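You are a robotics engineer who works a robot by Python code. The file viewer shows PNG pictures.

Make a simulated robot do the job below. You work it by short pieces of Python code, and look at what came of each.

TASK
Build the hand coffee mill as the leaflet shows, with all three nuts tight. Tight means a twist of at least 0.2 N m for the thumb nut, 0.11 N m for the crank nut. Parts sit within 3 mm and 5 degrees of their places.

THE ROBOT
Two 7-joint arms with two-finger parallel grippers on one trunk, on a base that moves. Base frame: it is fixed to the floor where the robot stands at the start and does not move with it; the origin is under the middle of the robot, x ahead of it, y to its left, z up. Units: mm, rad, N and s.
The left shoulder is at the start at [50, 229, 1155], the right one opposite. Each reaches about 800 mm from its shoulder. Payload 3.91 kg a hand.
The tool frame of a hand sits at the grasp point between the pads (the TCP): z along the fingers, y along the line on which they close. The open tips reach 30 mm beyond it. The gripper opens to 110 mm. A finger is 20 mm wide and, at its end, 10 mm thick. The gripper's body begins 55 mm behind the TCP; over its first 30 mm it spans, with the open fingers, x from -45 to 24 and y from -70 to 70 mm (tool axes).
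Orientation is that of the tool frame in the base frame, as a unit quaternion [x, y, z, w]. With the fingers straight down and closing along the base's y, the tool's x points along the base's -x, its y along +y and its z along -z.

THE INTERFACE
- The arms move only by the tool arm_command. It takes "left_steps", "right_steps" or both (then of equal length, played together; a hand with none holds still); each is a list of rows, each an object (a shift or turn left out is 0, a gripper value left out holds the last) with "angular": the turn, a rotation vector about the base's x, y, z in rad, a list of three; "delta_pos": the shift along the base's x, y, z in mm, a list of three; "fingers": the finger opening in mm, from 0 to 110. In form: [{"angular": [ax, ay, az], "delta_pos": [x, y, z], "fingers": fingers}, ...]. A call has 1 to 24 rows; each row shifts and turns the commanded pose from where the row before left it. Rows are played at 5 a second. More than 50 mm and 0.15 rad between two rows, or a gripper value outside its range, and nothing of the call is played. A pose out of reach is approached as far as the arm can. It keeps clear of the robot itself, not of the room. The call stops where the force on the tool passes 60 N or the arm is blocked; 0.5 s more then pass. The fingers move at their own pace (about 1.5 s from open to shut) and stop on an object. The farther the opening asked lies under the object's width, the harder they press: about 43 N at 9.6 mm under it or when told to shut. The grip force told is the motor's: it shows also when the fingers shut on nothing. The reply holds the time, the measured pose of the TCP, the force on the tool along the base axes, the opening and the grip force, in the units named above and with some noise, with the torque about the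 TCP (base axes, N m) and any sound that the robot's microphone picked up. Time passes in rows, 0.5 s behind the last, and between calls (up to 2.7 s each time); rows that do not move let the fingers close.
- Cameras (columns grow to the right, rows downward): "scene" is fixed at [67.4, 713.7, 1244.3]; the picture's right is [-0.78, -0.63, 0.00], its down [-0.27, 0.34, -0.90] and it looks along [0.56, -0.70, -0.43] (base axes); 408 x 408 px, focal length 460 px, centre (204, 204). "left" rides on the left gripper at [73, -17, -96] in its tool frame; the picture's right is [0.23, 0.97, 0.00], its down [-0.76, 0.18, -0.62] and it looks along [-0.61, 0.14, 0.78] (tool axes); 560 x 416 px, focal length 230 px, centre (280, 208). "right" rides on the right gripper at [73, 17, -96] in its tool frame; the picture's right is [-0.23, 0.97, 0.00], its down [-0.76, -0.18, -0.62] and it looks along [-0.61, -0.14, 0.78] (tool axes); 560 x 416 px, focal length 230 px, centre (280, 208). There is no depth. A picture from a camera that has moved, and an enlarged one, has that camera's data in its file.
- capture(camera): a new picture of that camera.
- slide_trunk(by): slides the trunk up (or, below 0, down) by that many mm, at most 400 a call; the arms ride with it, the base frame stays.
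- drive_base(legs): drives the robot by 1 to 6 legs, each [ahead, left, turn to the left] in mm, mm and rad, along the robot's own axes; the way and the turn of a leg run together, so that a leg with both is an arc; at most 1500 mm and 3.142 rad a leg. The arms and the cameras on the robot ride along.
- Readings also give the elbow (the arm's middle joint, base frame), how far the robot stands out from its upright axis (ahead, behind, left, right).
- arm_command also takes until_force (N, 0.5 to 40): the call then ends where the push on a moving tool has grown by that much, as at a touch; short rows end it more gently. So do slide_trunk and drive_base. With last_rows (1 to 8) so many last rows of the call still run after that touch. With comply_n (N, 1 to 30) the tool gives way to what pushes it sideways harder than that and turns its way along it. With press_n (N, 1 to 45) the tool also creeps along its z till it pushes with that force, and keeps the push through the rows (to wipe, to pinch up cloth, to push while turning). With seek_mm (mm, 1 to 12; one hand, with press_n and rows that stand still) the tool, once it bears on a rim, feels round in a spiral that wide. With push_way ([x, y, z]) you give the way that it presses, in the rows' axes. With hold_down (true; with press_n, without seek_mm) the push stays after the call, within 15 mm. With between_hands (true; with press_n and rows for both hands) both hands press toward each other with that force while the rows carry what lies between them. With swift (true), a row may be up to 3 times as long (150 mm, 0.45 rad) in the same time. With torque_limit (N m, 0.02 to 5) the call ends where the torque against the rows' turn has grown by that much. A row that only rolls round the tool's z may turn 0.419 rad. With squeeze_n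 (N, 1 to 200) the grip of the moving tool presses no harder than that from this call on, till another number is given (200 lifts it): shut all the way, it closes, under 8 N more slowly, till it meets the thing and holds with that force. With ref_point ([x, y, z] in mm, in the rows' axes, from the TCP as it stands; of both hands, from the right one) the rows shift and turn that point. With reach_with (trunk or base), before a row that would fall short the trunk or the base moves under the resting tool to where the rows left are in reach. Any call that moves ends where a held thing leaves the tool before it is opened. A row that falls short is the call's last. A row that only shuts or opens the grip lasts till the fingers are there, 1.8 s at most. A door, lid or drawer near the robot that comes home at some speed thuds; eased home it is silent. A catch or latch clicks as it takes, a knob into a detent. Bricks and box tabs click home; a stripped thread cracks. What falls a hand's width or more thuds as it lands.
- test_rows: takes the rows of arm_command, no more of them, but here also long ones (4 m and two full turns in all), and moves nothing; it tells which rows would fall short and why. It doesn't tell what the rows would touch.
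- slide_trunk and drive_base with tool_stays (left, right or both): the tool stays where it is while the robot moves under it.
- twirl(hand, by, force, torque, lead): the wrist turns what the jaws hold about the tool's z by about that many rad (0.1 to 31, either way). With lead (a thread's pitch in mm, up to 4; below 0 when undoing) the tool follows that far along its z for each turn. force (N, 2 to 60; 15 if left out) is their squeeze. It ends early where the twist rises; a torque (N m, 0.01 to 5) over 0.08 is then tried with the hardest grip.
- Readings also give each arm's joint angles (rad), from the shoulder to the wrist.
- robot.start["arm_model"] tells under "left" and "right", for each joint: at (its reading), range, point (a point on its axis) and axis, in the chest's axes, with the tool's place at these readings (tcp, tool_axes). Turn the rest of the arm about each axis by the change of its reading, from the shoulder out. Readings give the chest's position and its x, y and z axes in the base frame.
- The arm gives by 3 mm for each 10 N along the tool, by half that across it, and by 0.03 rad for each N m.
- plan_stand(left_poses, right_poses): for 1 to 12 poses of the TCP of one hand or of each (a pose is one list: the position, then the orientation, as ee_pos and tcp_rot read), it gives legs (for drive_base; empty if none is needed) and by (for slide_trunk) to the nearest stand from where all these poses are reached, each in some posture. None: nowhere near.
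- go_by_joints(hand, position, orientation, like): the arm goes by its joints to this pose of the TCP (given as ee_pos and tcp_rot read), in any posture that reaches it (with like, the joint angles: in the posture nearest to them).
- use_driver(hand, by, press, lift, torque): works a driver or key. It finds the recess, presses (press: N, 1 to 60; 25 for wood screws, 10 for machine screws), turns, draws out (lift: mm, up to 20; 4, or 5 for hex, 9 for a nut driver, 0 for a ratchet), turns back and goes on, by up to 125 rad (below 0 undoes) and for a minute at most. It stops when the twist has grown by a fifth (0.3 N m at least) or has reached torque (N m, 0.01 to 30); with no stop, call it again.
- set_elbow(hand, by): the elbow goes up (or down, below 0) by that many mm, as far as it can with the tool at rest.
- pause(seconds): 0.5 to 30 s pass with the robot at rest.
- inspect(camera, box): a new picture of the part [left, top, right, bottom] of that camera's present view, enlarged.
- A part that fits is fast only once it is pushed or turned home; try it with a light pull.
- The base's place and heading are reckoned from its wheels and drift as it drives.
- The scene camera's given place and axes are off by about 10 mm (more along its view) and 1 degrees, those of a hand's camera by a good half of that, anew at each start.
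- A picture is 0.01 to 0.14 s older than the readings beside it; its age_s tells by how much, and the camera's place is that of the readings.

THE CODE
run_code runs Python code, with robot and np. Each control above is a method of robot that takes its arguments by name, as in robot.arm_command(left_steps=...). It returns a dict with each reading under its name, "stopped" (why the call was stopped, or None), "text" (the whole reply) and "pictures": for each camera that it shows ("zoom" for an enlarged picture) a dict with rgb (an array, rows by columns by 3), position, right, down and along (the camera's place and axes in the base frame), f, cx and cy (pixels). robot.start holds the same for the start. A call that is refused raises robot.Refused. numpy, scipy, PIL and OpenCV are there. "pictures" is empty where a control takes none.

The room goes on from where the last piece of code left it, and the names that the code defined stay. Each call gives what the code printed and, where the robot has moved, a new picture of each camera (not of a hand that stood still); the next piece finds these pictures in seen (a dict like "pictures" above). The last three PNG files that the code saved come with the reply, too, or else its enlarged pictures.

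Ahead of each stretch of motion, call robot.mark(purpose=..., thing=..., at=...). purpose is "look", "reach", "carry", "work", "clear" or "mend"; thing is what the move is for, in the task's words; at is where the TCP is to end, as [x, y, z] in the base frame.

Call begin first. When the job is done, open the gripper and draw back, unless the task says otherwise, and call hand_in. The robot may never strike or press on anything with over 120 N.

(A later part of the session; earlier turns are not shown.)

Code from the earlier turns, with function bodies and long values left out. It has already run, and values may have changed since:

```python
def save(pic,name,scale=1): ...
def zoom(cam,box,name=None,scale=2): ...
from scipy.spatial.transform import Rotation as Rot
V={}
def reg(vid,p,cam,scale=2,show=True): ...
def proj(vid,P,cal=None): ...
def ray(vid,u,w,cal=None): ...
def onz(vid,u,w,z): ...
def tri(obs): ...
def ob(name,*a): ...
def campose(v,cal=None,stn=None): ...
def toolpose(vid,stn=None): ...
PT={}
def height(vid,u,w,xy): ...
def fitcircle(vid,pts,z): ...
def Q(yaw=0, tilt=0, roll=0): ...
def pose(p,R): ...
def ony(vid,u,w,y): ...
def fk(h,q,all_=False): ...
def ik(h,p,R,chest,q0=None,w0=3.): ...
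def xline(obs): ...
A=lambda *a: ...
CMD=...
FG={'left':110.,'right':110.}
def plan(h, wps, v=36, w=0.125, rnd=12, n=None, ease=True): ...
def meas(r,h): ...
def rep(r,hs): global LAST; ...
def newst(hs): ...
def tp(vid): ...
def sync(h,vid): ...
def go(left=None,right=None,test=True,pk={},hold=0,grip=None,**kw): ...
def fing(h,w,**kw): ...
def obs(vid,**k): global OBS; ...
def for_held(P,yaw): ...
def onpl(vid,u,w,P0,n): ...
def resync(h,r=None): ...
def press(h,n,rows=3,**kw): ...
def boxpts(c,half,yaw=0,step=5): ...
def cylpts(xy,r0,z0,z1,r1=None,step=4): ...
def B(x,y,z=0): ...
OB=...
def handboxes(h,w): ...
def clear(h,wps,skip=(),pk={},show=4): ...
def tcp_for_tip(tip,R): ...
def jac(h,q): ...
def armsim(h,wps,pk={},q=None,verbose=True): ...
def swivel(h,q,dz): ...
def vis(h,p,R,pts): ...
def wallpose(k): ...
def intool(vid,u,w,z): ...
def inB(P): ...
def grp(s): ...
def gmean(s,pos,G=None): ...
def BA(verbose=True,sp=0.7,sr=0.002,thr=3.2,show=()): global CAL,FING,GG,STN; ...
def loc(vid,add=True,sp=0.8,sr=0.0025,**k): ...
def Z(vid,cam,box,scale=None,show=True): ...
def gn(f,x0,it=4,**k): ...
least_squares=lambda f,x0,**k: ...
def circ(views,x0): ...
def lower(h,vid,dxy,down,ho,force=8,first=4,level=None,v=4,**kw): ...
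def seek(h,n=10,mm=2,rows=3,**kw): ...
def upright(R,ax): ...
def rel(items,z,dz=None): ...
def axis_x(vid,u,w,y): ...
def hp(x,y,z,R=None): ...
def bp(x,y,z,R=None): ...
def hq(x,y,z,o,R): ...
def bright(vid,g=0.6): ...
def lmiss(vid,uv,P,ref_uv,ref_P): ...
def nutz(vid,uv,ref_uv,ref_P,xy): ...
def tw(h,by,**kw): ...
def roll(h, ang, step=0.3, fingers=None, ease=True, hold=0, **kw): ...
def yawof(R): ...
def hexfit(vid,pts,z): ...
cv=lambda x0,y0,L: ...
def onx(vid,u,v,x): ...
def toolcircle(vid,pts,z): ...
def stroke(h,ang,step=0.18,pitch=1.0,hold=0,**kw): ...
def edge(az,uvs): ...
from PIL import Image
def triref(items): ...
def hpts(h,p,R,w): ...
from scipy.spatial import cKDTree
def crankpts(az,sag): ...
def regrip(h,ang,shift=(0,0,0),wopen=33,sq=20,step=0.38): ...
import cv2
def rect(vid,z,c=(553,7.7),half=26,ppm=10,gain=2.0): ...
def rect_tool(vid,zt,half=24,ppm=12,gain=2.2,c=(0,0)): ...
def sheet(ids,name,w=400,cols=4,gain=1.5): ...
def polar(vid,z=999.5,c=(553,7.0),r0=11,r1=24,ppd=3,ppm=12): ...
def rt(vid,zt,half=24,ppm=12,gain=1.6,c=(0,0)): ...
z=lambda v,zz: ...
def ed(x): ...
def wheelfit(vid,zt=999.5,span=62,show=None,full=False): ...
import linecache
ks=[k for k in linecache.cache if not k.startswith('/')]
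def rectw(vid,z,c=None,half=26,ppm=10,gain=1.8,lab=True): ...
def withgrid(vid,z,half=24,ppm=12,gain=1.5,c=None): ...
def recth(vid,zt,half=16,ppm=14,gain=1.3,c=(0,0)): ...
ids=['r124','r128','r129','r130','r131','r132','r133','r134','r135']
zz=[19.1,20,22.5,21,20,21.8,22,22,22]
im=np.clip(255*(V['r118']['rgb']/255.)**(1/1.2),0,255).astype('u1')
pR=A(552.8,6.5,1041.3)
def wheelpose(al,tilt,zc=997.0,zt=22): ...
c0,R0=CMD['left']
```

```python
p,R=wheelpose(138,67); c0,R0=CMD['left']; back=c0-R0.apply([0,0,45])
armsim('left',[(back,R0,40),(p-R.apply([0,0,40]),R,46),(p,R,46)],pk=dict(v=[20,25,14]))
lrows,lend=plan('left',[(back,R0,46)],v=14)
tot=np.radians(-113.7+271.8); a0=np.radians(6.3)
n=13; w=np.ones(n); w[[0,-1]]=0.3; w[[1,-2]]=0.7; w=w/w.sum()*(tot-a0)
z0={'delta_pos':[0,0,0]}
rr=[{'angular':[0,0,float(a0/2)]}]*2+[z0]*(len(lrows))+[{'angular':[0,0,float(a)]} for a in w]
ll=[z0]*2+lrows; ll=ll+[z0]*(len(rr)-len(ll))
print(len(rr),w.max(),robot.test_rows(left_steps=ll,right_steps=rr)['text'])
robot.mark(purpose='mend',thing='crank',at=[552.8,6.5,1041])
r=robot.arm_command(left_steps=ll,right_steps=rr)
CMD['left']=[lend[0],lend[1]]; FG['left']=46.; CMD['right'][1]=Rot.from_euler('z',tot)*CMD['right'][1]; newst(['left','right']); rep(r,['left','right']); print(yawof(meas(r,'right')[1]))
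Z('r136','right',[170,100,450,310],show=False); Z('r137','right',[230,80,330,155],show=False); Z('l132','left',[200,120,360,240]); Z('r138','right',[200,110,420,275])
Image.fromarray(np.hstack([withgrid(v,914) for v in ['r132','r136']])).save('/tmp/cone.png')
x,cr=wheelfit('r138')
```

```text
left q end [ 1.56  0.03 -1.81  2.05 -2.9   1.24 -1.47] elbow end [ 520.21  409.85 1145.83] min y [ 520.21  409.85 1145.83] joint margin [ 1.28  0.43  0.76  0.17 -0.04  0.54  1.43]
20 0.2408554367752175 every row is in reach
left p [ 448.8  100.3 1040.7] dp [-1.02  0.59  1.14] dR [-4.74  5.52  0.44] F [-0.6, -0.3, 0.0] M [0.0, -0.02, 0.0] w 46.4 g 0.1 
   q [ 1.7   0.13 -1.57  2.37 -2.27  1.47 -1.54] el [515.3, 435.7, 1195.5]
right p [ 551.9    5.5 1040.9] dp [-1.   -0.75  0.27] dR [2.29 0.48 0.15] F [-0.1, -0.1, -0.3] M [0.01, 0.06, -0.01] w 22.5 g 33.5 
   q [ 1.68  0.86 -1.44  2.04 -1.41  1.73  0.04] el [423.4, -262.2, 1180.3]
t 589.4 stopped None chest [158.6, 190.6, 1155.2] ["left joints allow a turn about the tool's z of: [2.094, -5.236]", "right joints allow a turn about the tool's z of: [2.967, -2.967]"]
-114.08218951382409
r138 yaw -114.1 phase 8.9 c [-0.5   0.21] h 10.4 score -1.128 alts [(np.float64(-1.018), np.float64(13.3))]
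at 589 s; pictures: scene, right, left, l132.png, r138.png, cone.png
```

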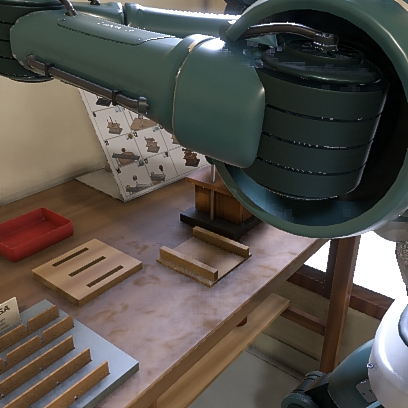

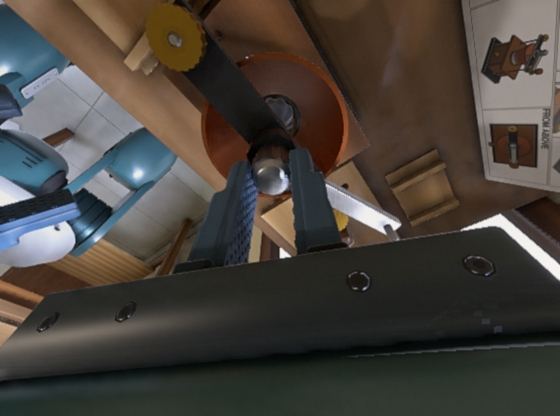

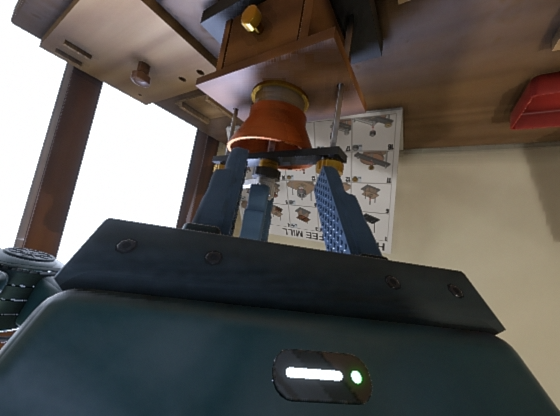

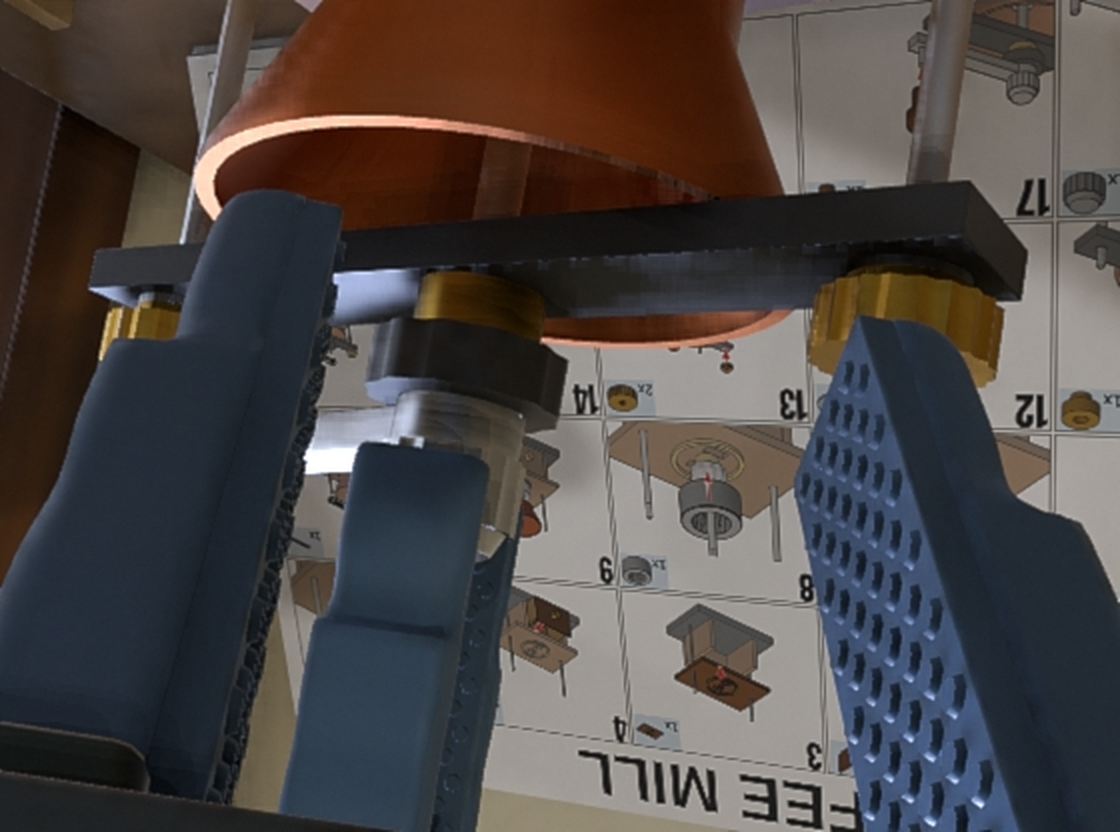

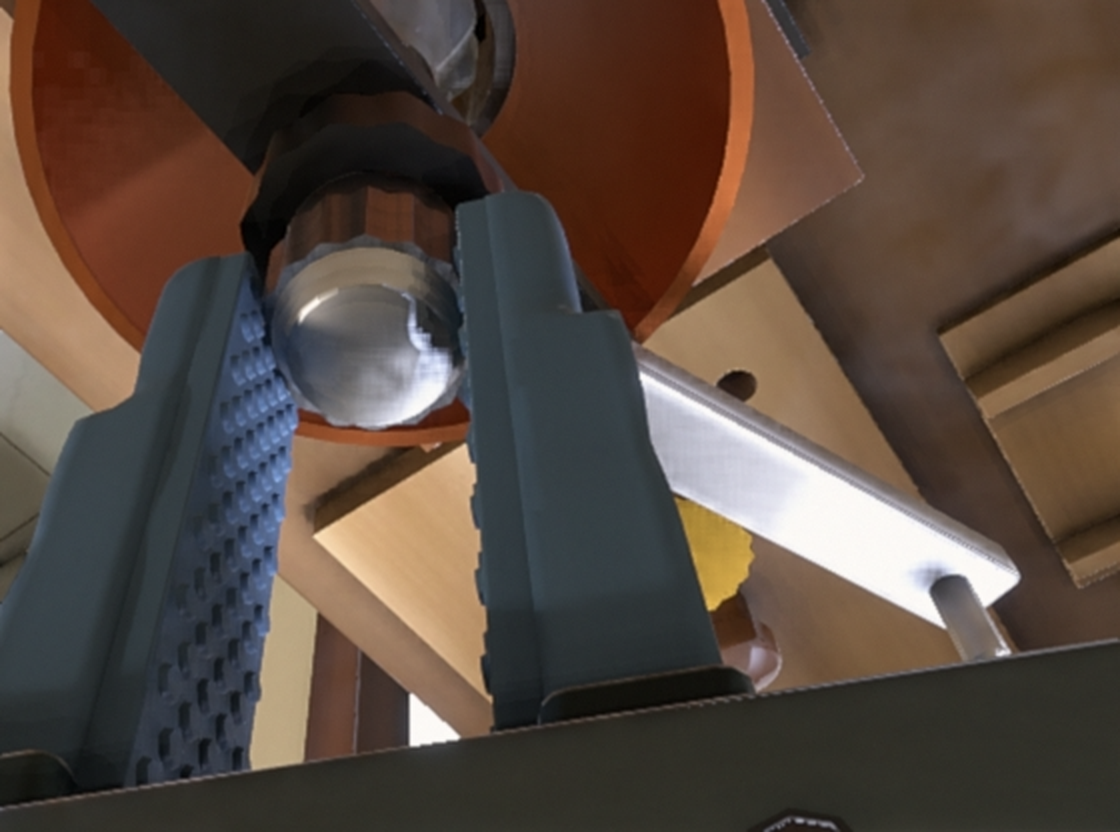

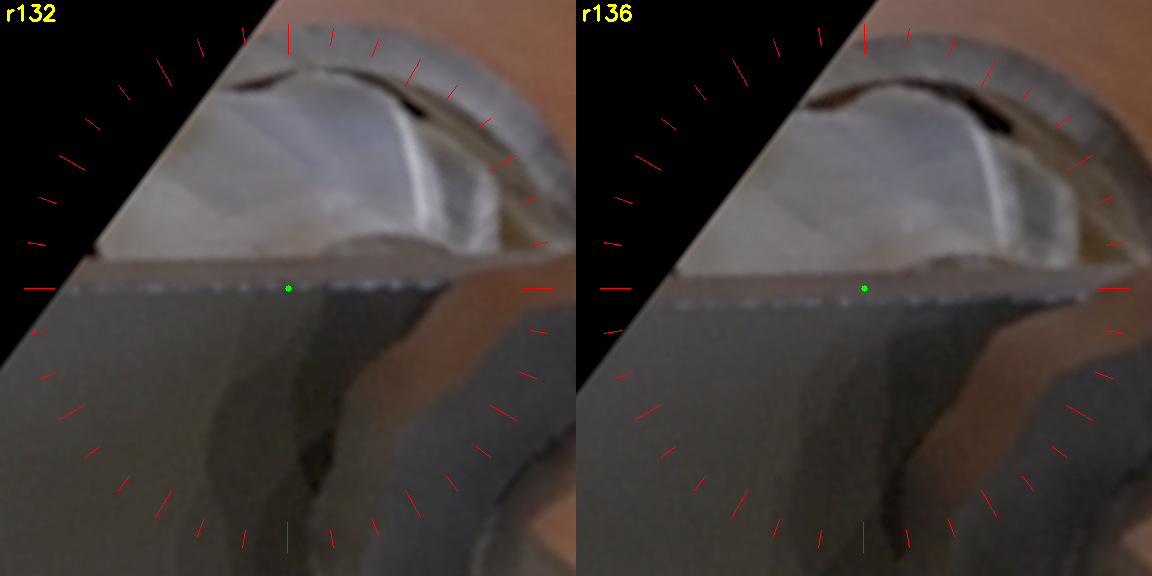

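```python
def crop(v,box,k=10,gain=1.3):
    im=V[v]['rgb'][box[1]:box[3],box[0]:box[2]]; im=np.clip(255*(im/255.)**(1/gain),0,255).astype('u1'); return cv2.resize(im,None,fx=k,fy=k,interpolation=cv2.INTER_CUBIC)
a=crop('r132',(180,0,275,85),7); b=crop('r136',(180,0,275,85),7)
Image.fromarray(np.hstack([a,b])).save('/tmp/c2.png')
ga=ed(cv2.cvtColor(a,cv2.COLOR_RGB2GRAY).astype('f4')); gb=ed(cv2.cvtColor(b,cv2.COLOR_RGB2GRAY).astype('f4'))
Image.fromarray(np.clip(np.stack([ga,gb,gb],-1)*1.6,0,255).astype('u1')).save('/tmp/c3.png')
Image.fromarray(np.clip(255*(V['r137']['rgb']/255.)**(1/1.3),0,255).astype('u1')).resize((1120,832),Image.LANCZOS).save('/tmp/c4.png')
c=A(x[0],x[1],0)
for nm,uv,z in [('pinbase',(955,592),1007),('edge1',(641,368),1007),('edge2',(1018,577),1007),('edge3',(667,492),1007),('edge4',(940,626),1007)]:
    P=onz('r138',*uv,z); d=P-c; print(nm,P,np.hypot(*d[:2]),np.degrees(np.arctan2(d[1],d[0])))
for u,w in [((641,368),(1018,577)),((667,492),(940,626))]:
    d=onz('r138',*w,1007)-onz('r138',*u,1007); print(np.degrees(np.arctan2(d[1],d[0])))
```

```text
pinbase [ 589.16  -85.29 1007.  ] 98.15910770307507 -68.05997885334159
edge1 [ 572.16  -24.   1007.  ] 35.67692054504798 -56.52980486128716
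edge2 [ 597.52  -87.9  1007.  ] 103.92217724138666 -64.31938277321865
edge3 [ 564.88  -43.46 1007.  ] 50.752159241731746 -75.86183290273593
edge4 [ 584.75  -90.72 1007.  ] 101.73135100496198 -71.50320751127344
-68.35288121302868
-67.18879569964477
at 589 s; pictures: c2.png, c3.png, c4.png
```

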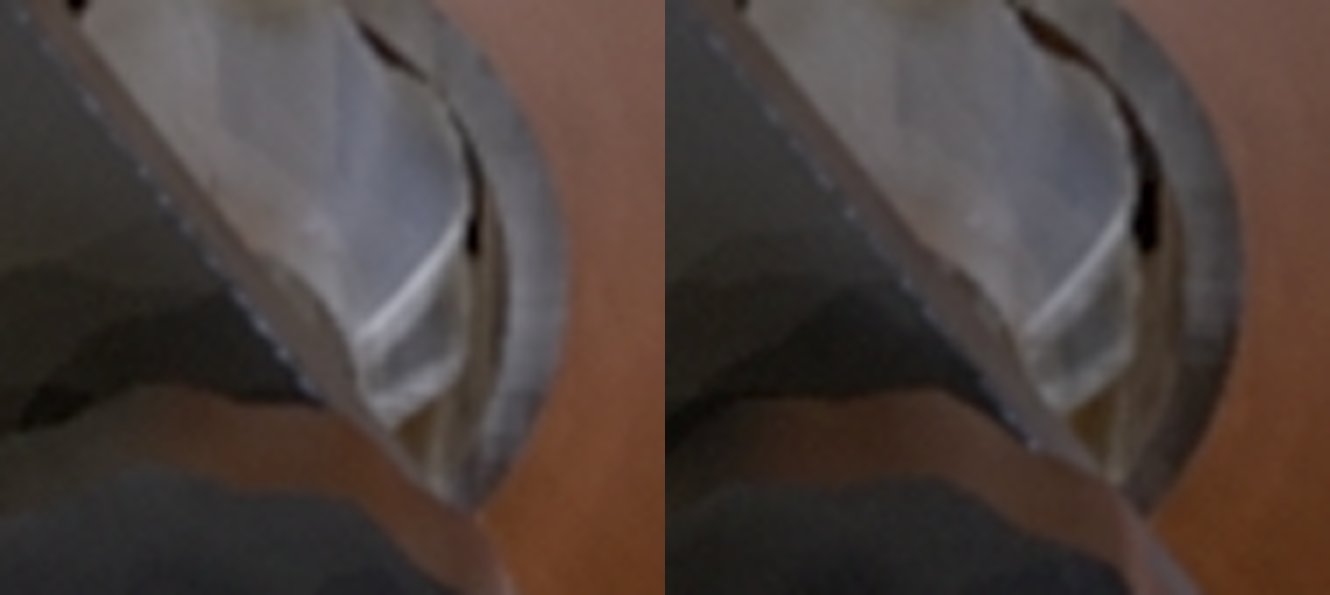

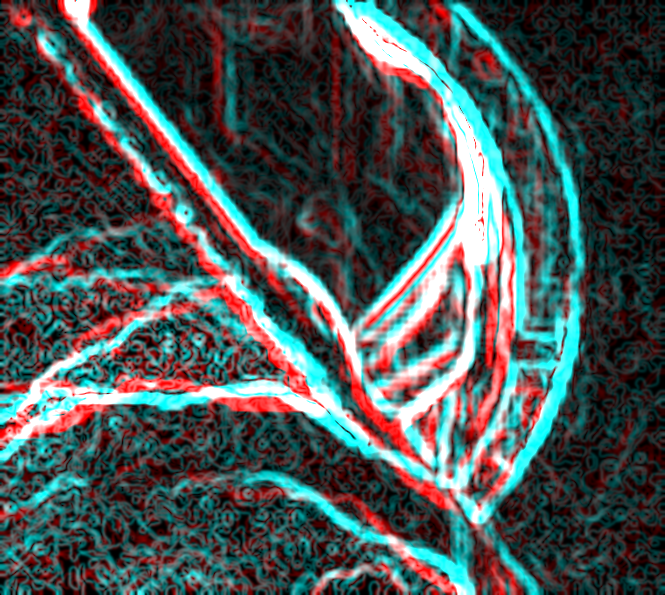

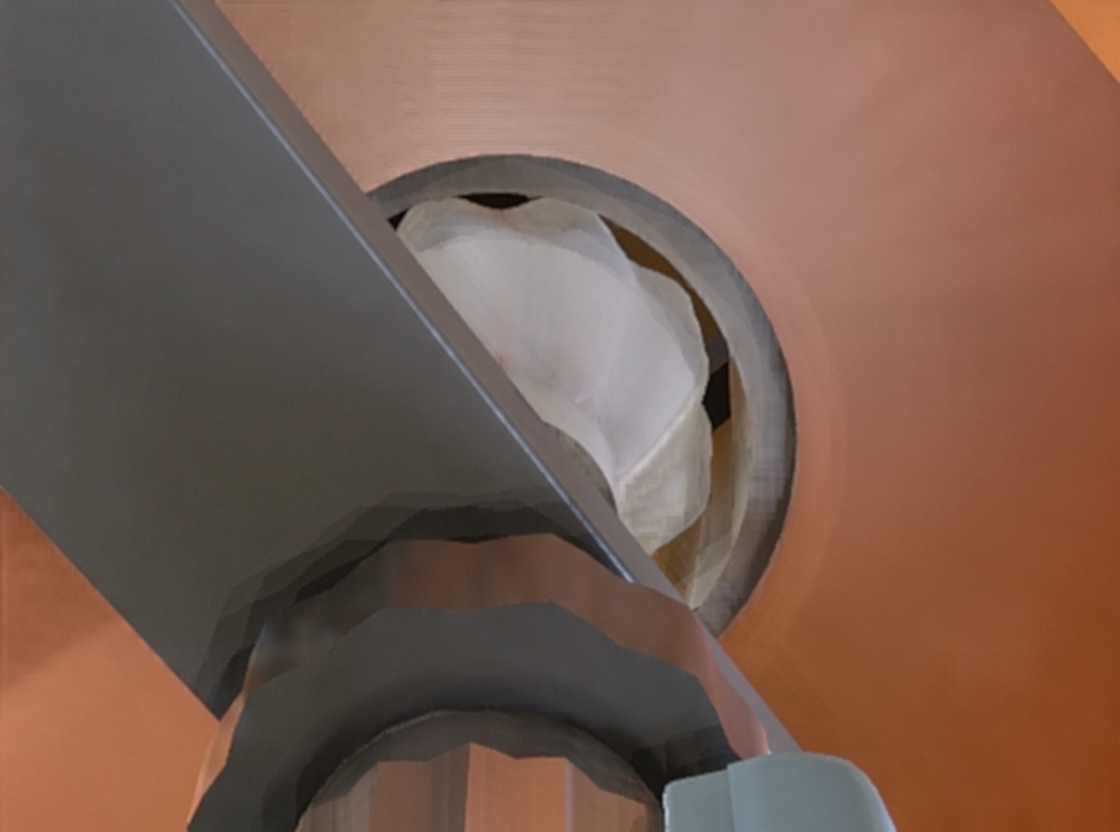

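```python
val=[(398,230),(500,209),(636,264),(702,403),(652,555)]
for z in (912,915,918):
    (c,r_,e)=fitcircle('r137',[(410,205),(450,197),(555,198),(595,212),(665,275),(697,305),(708,365),(711,440),(706,505)],z)
    P=np.array([onz('r137',*u,z)[:2] for u in val])-c
    print(z,c,r_,np.degrees(np.arctan2(P[:,1],P[:,0])).round(1),np.linalg.norm(P,axis=1).round(1))
Image.fromarray(np.hstack([withgrid(v,914,ppm=13,gain=1.1) for v in ['r137','r38']])).save('/tmp/cone.png')
sheet(['r24','r28','r30','r33','r35','r37'],'/tmp/s2.png',w=560,cols=2,gain=1.6)
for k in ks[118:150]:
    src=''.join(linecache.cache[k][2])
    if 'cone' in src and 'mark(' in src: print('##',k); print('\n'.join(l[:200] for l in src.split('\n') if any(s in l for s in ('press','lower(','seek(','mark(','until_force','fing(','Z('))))
```

```text
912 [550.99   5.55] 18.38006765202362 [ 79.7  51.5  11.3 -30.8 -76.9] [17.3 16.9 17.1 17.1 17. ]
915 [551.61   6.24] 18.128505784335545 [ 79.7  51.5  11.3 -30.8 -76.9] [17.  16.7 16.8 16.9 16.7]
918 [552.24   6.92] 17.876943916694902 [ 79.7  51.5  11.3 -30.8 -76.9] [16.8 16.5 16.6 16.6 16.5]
at 589 s; pictures: cone.png, s2.png
```

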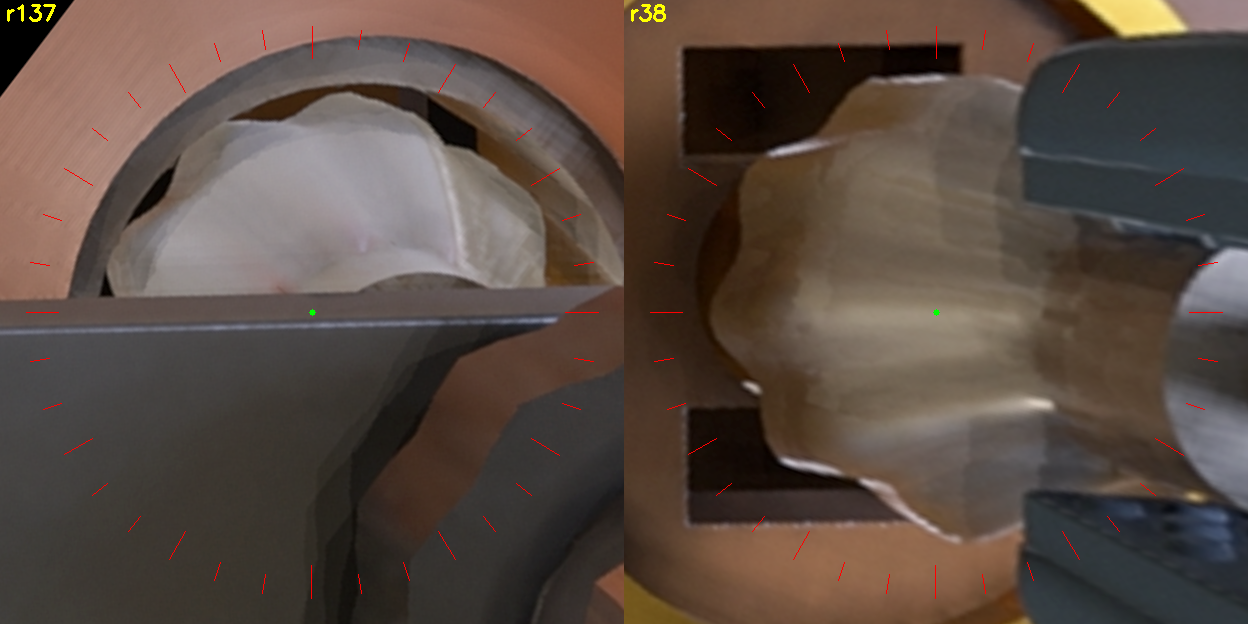

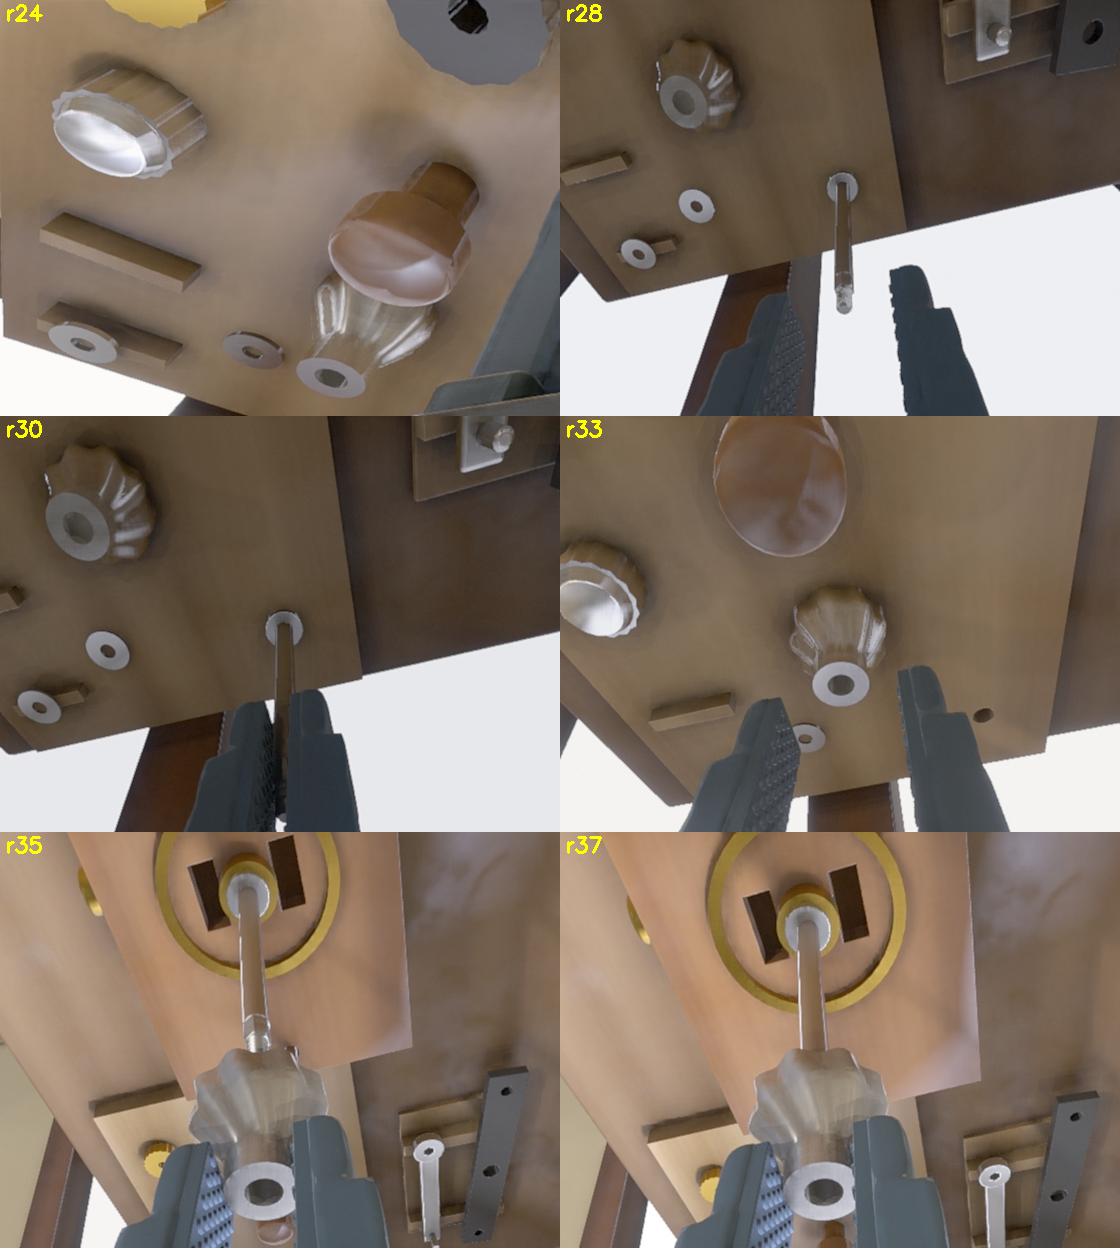

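```python
hexfit('r105',[(436,256),(531,190),(648,229),(668,325)],999.8)
hexfit('r105',[(427,368),(525,335),(645,362),(666,448)],1006.5)
print(proj('l132',PT['rodLtop']),proj('l132',A(553,7.7,999.5)),proj('l132',A(553,7.7,989.3)))
OB['crank']=crankpts(292,0); OB['rhand']=hpts('right',pR,Q(-114,0),22.5)
for al,tilt in [(138,65),(138,67)]:
    p,R=wheelpose(al,tilt); wps=[(p-R.apply([0,0,38]),R,46)]
    clear('left',wps+[(p,R,46)],pk=dict(v=[18,10]),show=5)
    go(left=wps+[(p,R,46)],pk=dict(v=[18,10]),test='only'); armsim('left',wps+[(p,R,46)],pk=dict(v=[18,10]))
    print(p,p-R.apply([0,0,38]))
```

```text
r105 c [552.78   6.89] r 3.96 corner az [150.1  90.2  29.9 -24.6] edge az mod60 [29.5 30.9 31.9] [3.94 3.98 3.63]
r105 c [552.36   5.76] r 4.11 corner az [134.5  86.9  31.7 -13.3] edge az mod60 [13.  37.  33.3] [3.28 3.81 3.22]
[898.57 380.24] [473.37 410.53] [483.4  352.15]
left 11 rows; bridge/tip-1 5@10, wheel/tip1 6@9, rhand/body2 7@10, crank/tip-1 10@10, nutL/fin1 11@7, bush2/tip1 12@9, rodL/fin1 19@7
TEST 11 every row is in reach
left q end [ 1.56  0.04 -1.8   2.05 -2.85  1.23 -1.5 ] elbow end [ 519.06  411.13 1148.65] min y [ 519.06  411.13 1148.65] joint margin [1.27 0.44 0.77 0.15 0.01 0.54 1.46]
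[ 537.98   20.34 1006.3 ] [ 512.39   43.39 1022.36]
left 11 rows; bridge/tip-1 5@10, wheel/tip1 6@10, rhand/tip-1 7@8, crank/tip-1 10@10, nutL/fin1 10@7, bush2/tip1 12@10, rodL/fin1 18@6
TEST 11 every row is in reach
left q end [ 1.56  0.04 -1.81  2.05 -2.91  1.24 -1.47] elbow end [ 518.99  411.35 1145.85] min y [ 518.99  411.35 1145.85] joint margin [ 1.27  0.44  0.75  0.15 -0.04  0.54  1.46]
[ 537.75   20.55 1005.6 ] [ 511.76   43.96 1020.44]
at 589 s; pictures: scene
```

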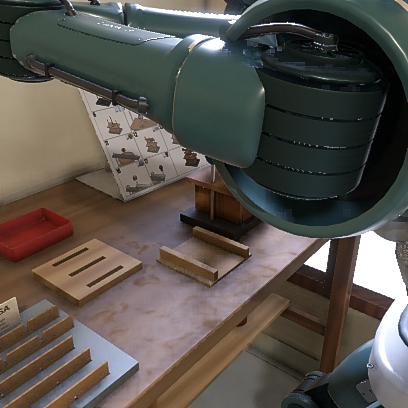

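```python
pW,RW=wheelpose(138,67)
robot.mark(purpose='reach',thing='black wheel',at=pW.tolist())
r=go(left=[(pW-RW.apply([0,0,28]),RW,46)],pk=dict(v=18,w=0.07),hold=1)
Z('l133','left',[180,90,400,255]); Z('r139','right',[130,70,350,235])
for n in ['rodLtop','rodRtop']: print(n,proj('l133',PT[n]),proj('r139',PT[n]))
```

```text
left p [ 519.3   39.  1017.5] dp [0.7  1.2  0.96] dR [0.77 5.55 1.09] F [0.2, -0.6, -0.3] M [-0.02, 0.03, 0.0] w 46.4 g 0.0 
   q [ 1.72  0.03 -1.9   2.16 -2.86  1.27 -1.31] el [519.6, 406.3, 1195.7]
t 591.5 stopped None chest [158.6, 190.6, 1155.1] ["left joints allow a turn about the tool's z of: [1.745, -4.363]"]
rodLtop [1080.91  441.44] [ 220.13 -144.79]
rodRtop [200.21 234.46] [1023.52  769.99]
at 591 s; pictures: scene, left, l133.png, r139.png
```

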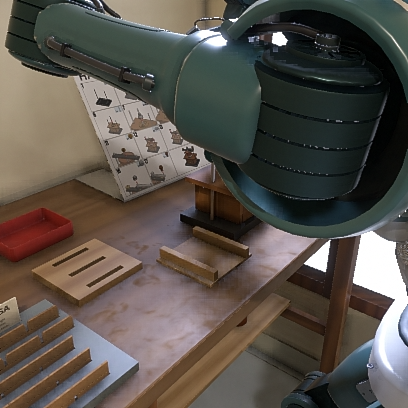

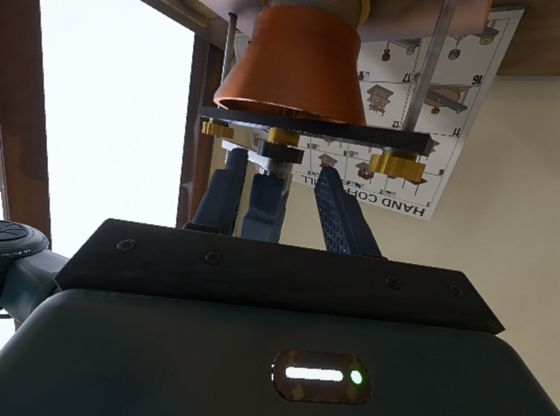

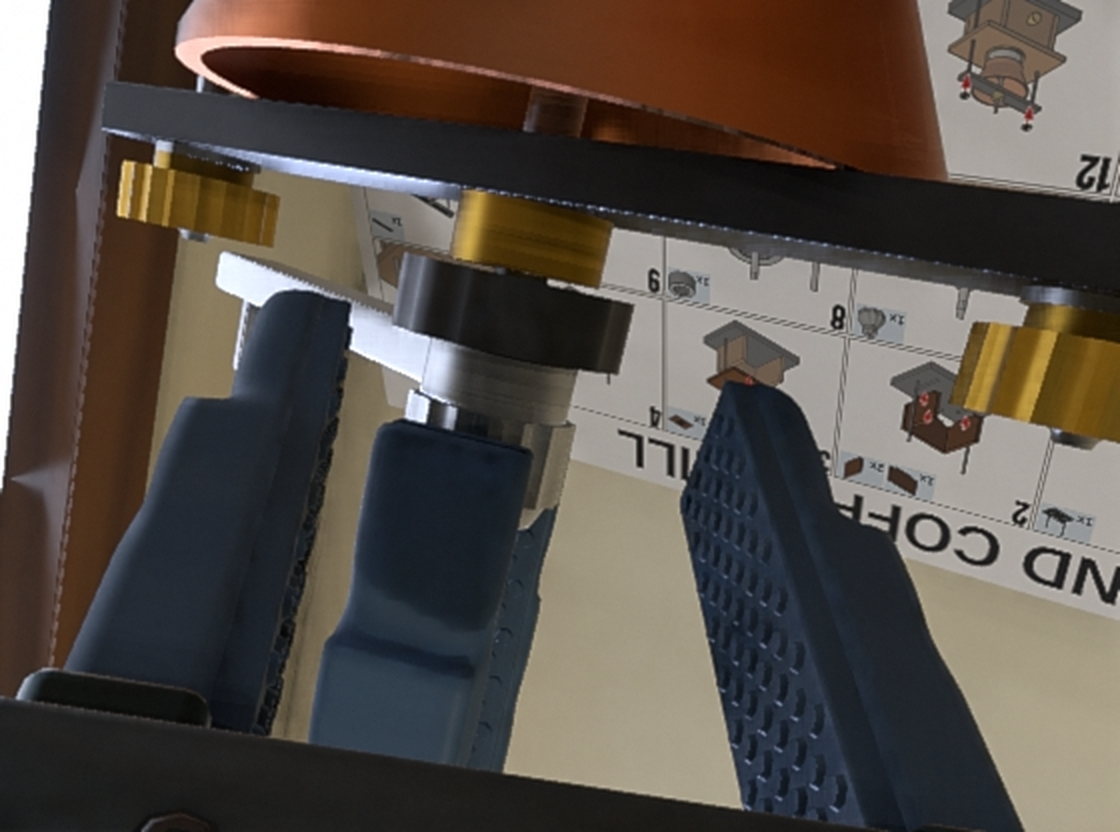

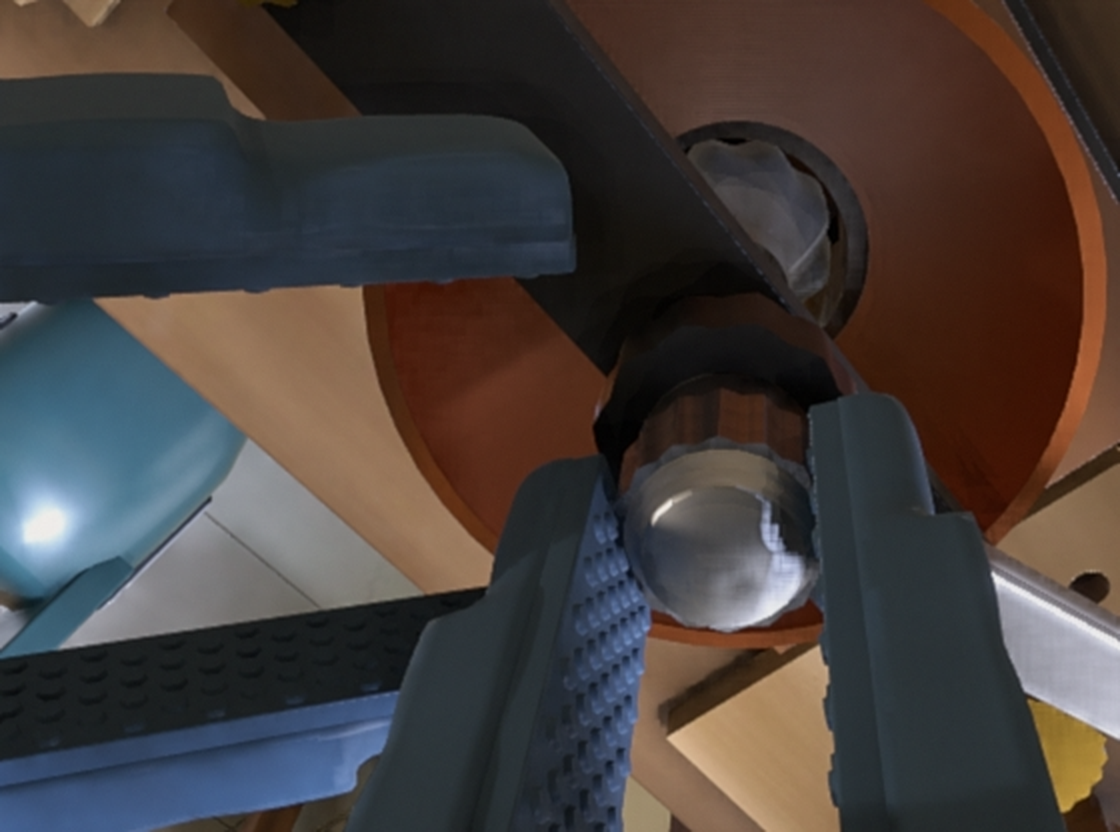

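```python
p,R=tp('l133'); print('tool',p,p-CMD['left'][0])
W=A(552.6,6.8,994.4); print('pred',proj('l133',W),'seen (511,312)')
c,d=ray('l133',511,312); Wl=c+d*((W-c)@d); print('wheel in tool',R.inv().apply(Wl-p),'nominal',RW.inv().apply(W-(pW-RW.apply([0,0,28]))))
for s in (-1,1): print('tip',proj('l133',p+R.apply([10,s*23.2,30])),proj('l133',p+R.apply([-10,s*23.2,30])), proj('r139',p+R.apply([-10,s*23.2,30])))
for uv in [(396,288),(625,336)]:
    c,d=ray('l133',*uv); print(R.inv().apply(c+d*((W-c)@d)-p))
```

```text
tool [ 518.11   38.85 1018.13] [-0.49  1.05  1.59]
pred [524.58 308.86] seen (511,312)
wheel in tool [ 2.63 -2.37 52.44] nominal [ 2.4  -0.28 51.  ]
tip [358.   301.39] [336.2  440.88] [582.78 664.64]
tip [721.97 377.21] [673.24 505.05] [575.92 293.44]
[  2.65 -18.94  52.3 ]
[ 3.9  13.92 49.63]
at 591 s; pictures: none, as the robot has not moved
```

```python
c,R=CMD['left']
r=go(left=[(c+R.apply([0,-2.0,10]),R),(c+R.apply([0.2,-2.4,29.3]),R)],pk=dict(v=[6,7],rnd=2),hold=1,until_force=6)
if not r['stopped']:
    r=fing('left',15,squeeze_n=25); print(r['right_contact_force'],r['right_moment'])
Z('l134','left',[180,90,400,255]); Z('r140','right',[200,90,420,255])
```

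```text
left p [ 536.3   18.1 1005.2] dp [-0.68  0.08  0.3 ] dR [ 1.8   5.15 -0.47] F [-1.3, -0.2, 0.2] M [-0.03, 0.03, -0.02] w 46.4 g 0.1 
   q [ 1.76 -0.04 -1.96  2.04 -2.86  1.18 -1.24] el [515.3, 386.3, 1206.7]
t 593.3 stopped None chest [159.0, 189.7, 1157.4] ["left joints allow a turn about the tool's z of: [1.396, -4.189]"]
left p [ 536.6   18.4 1005.3] dp [-0.38  0.38  0.4 ] dR [0.18 3.99 1.49] F [0.4, 0.6, -0.6] M [0.01, 0.03, 0.03] w 32.6 g 23.0 
   q [ 1.76 -0.04 -1.96  2.04 -2.86  1.19 -1.24] el [512.4, 388.7, 1209.1]
t 594.3 stopped None chest [159.0, 189.7, 1157.4] ["left joints allow a turn about the tool's z of: [1.396, -4.189]"]
[-0.9, 0.0, 0.6] [0.0, 0.02, -0.01]
at 594 s; pictures: scene, left, l134.png, r140.png
```

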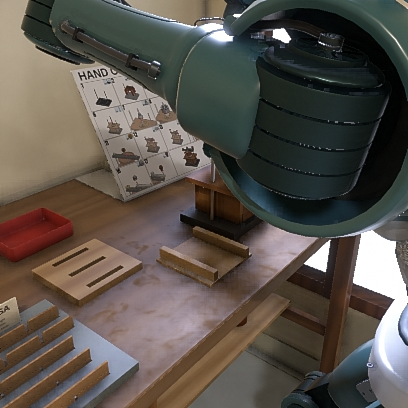

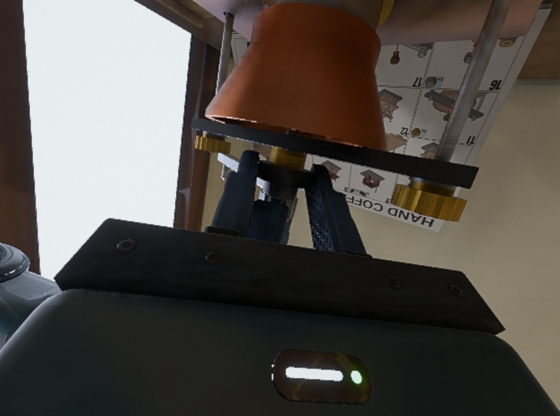

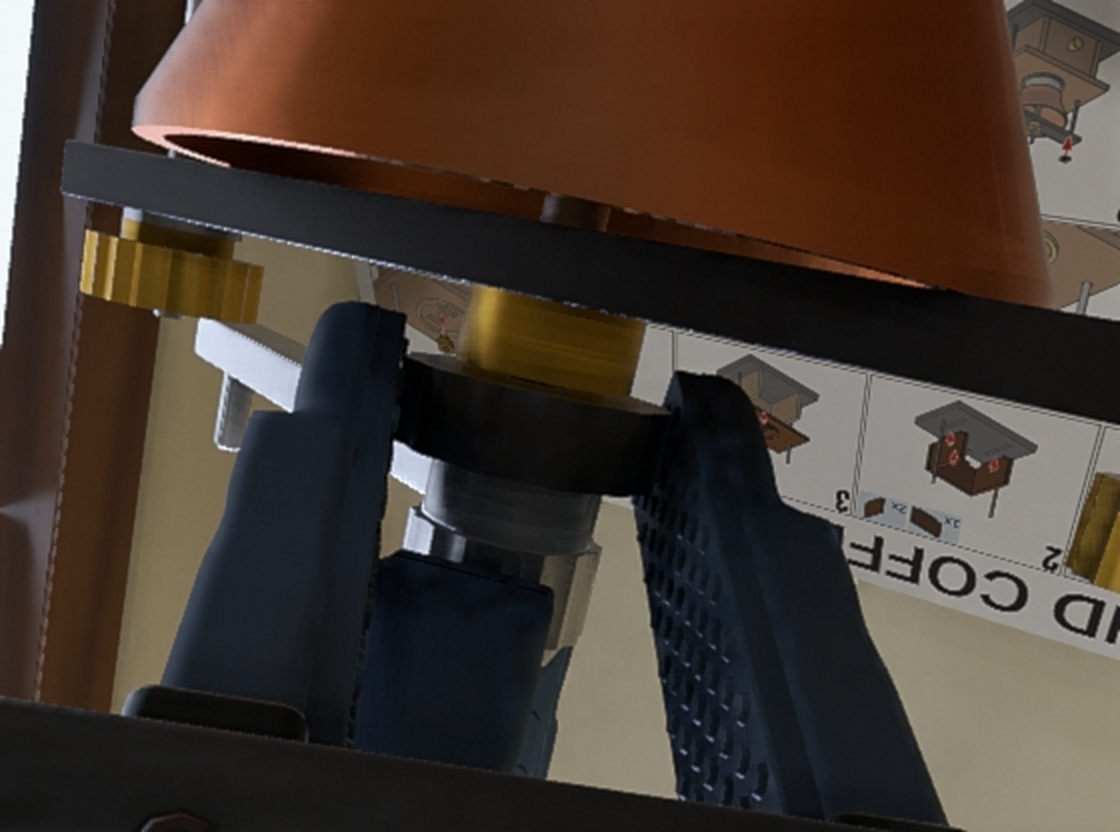

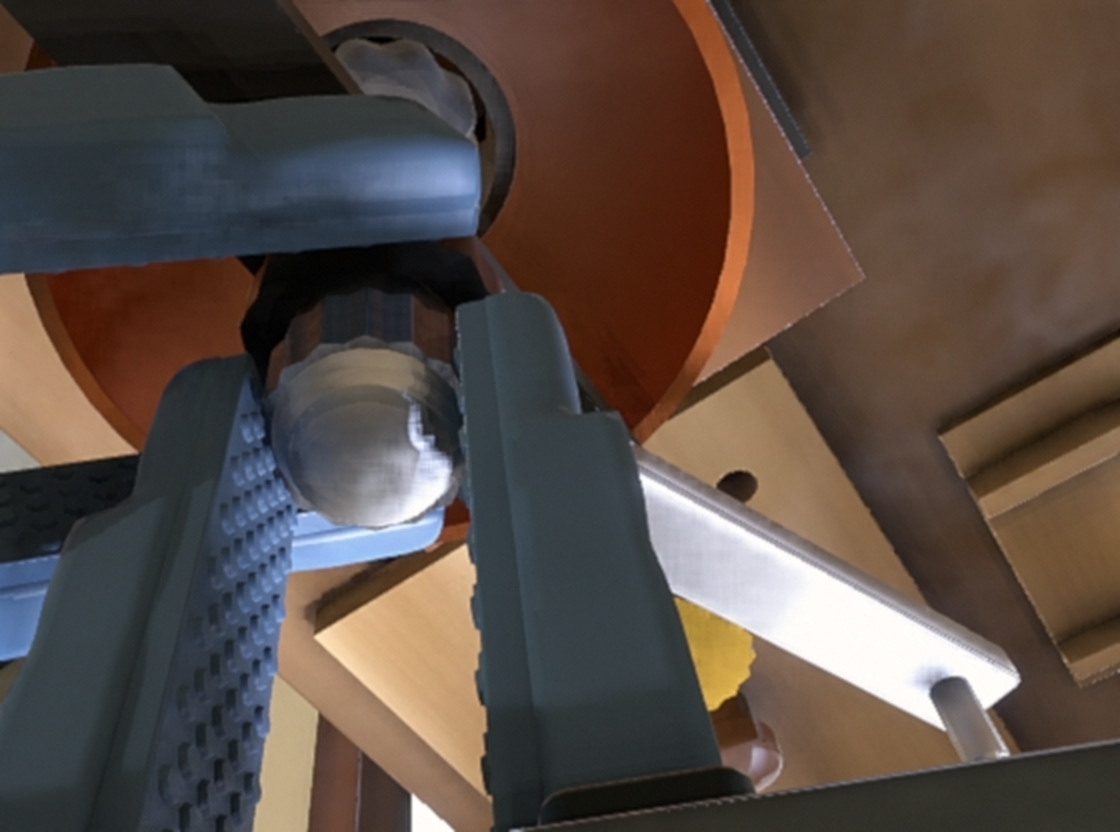

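```python
robot.mark(purpose='work',thing='crank nut',at=[552.5,6,1041])
r=roll('right',-0.44,step=0.02,ease=False,torque_limit=0.2)
print('left',r['left_contact_force'],r['left_moment'],r['left_grip_width'])
Z('l135','left',[180,90,400,255]); Z('r141','right',[200,90,420,255]); Z('r142','right',[230,80,330,155])
```

```text
right p [ 551.9    5.3 1040.9] dp [-1.   -0.95  0.27] dR [-0.71  7.81  4.64] F [-2.4, 0.0, -0.2] M [0.04, 0.03, 0.13] w 22.5 g 33.3 
   q [ 1.68  0.86 -1.45  2.03 -1.41  1.73  0.47] el [424.1, -263.2, 1181.7]
t 602.2 stopped None chest [159.1, 189.8, 1157.4] ["right joints allow a turn about the tool's z of: [2.443, -3.491]"]
yaw -139.034263767379
left [3.3, 1.8, 0.6] [0.04, 0.05, -0.08] 32.6
at 602 s; pictures: scene, right, l135.png, r141.png, r142.png
```

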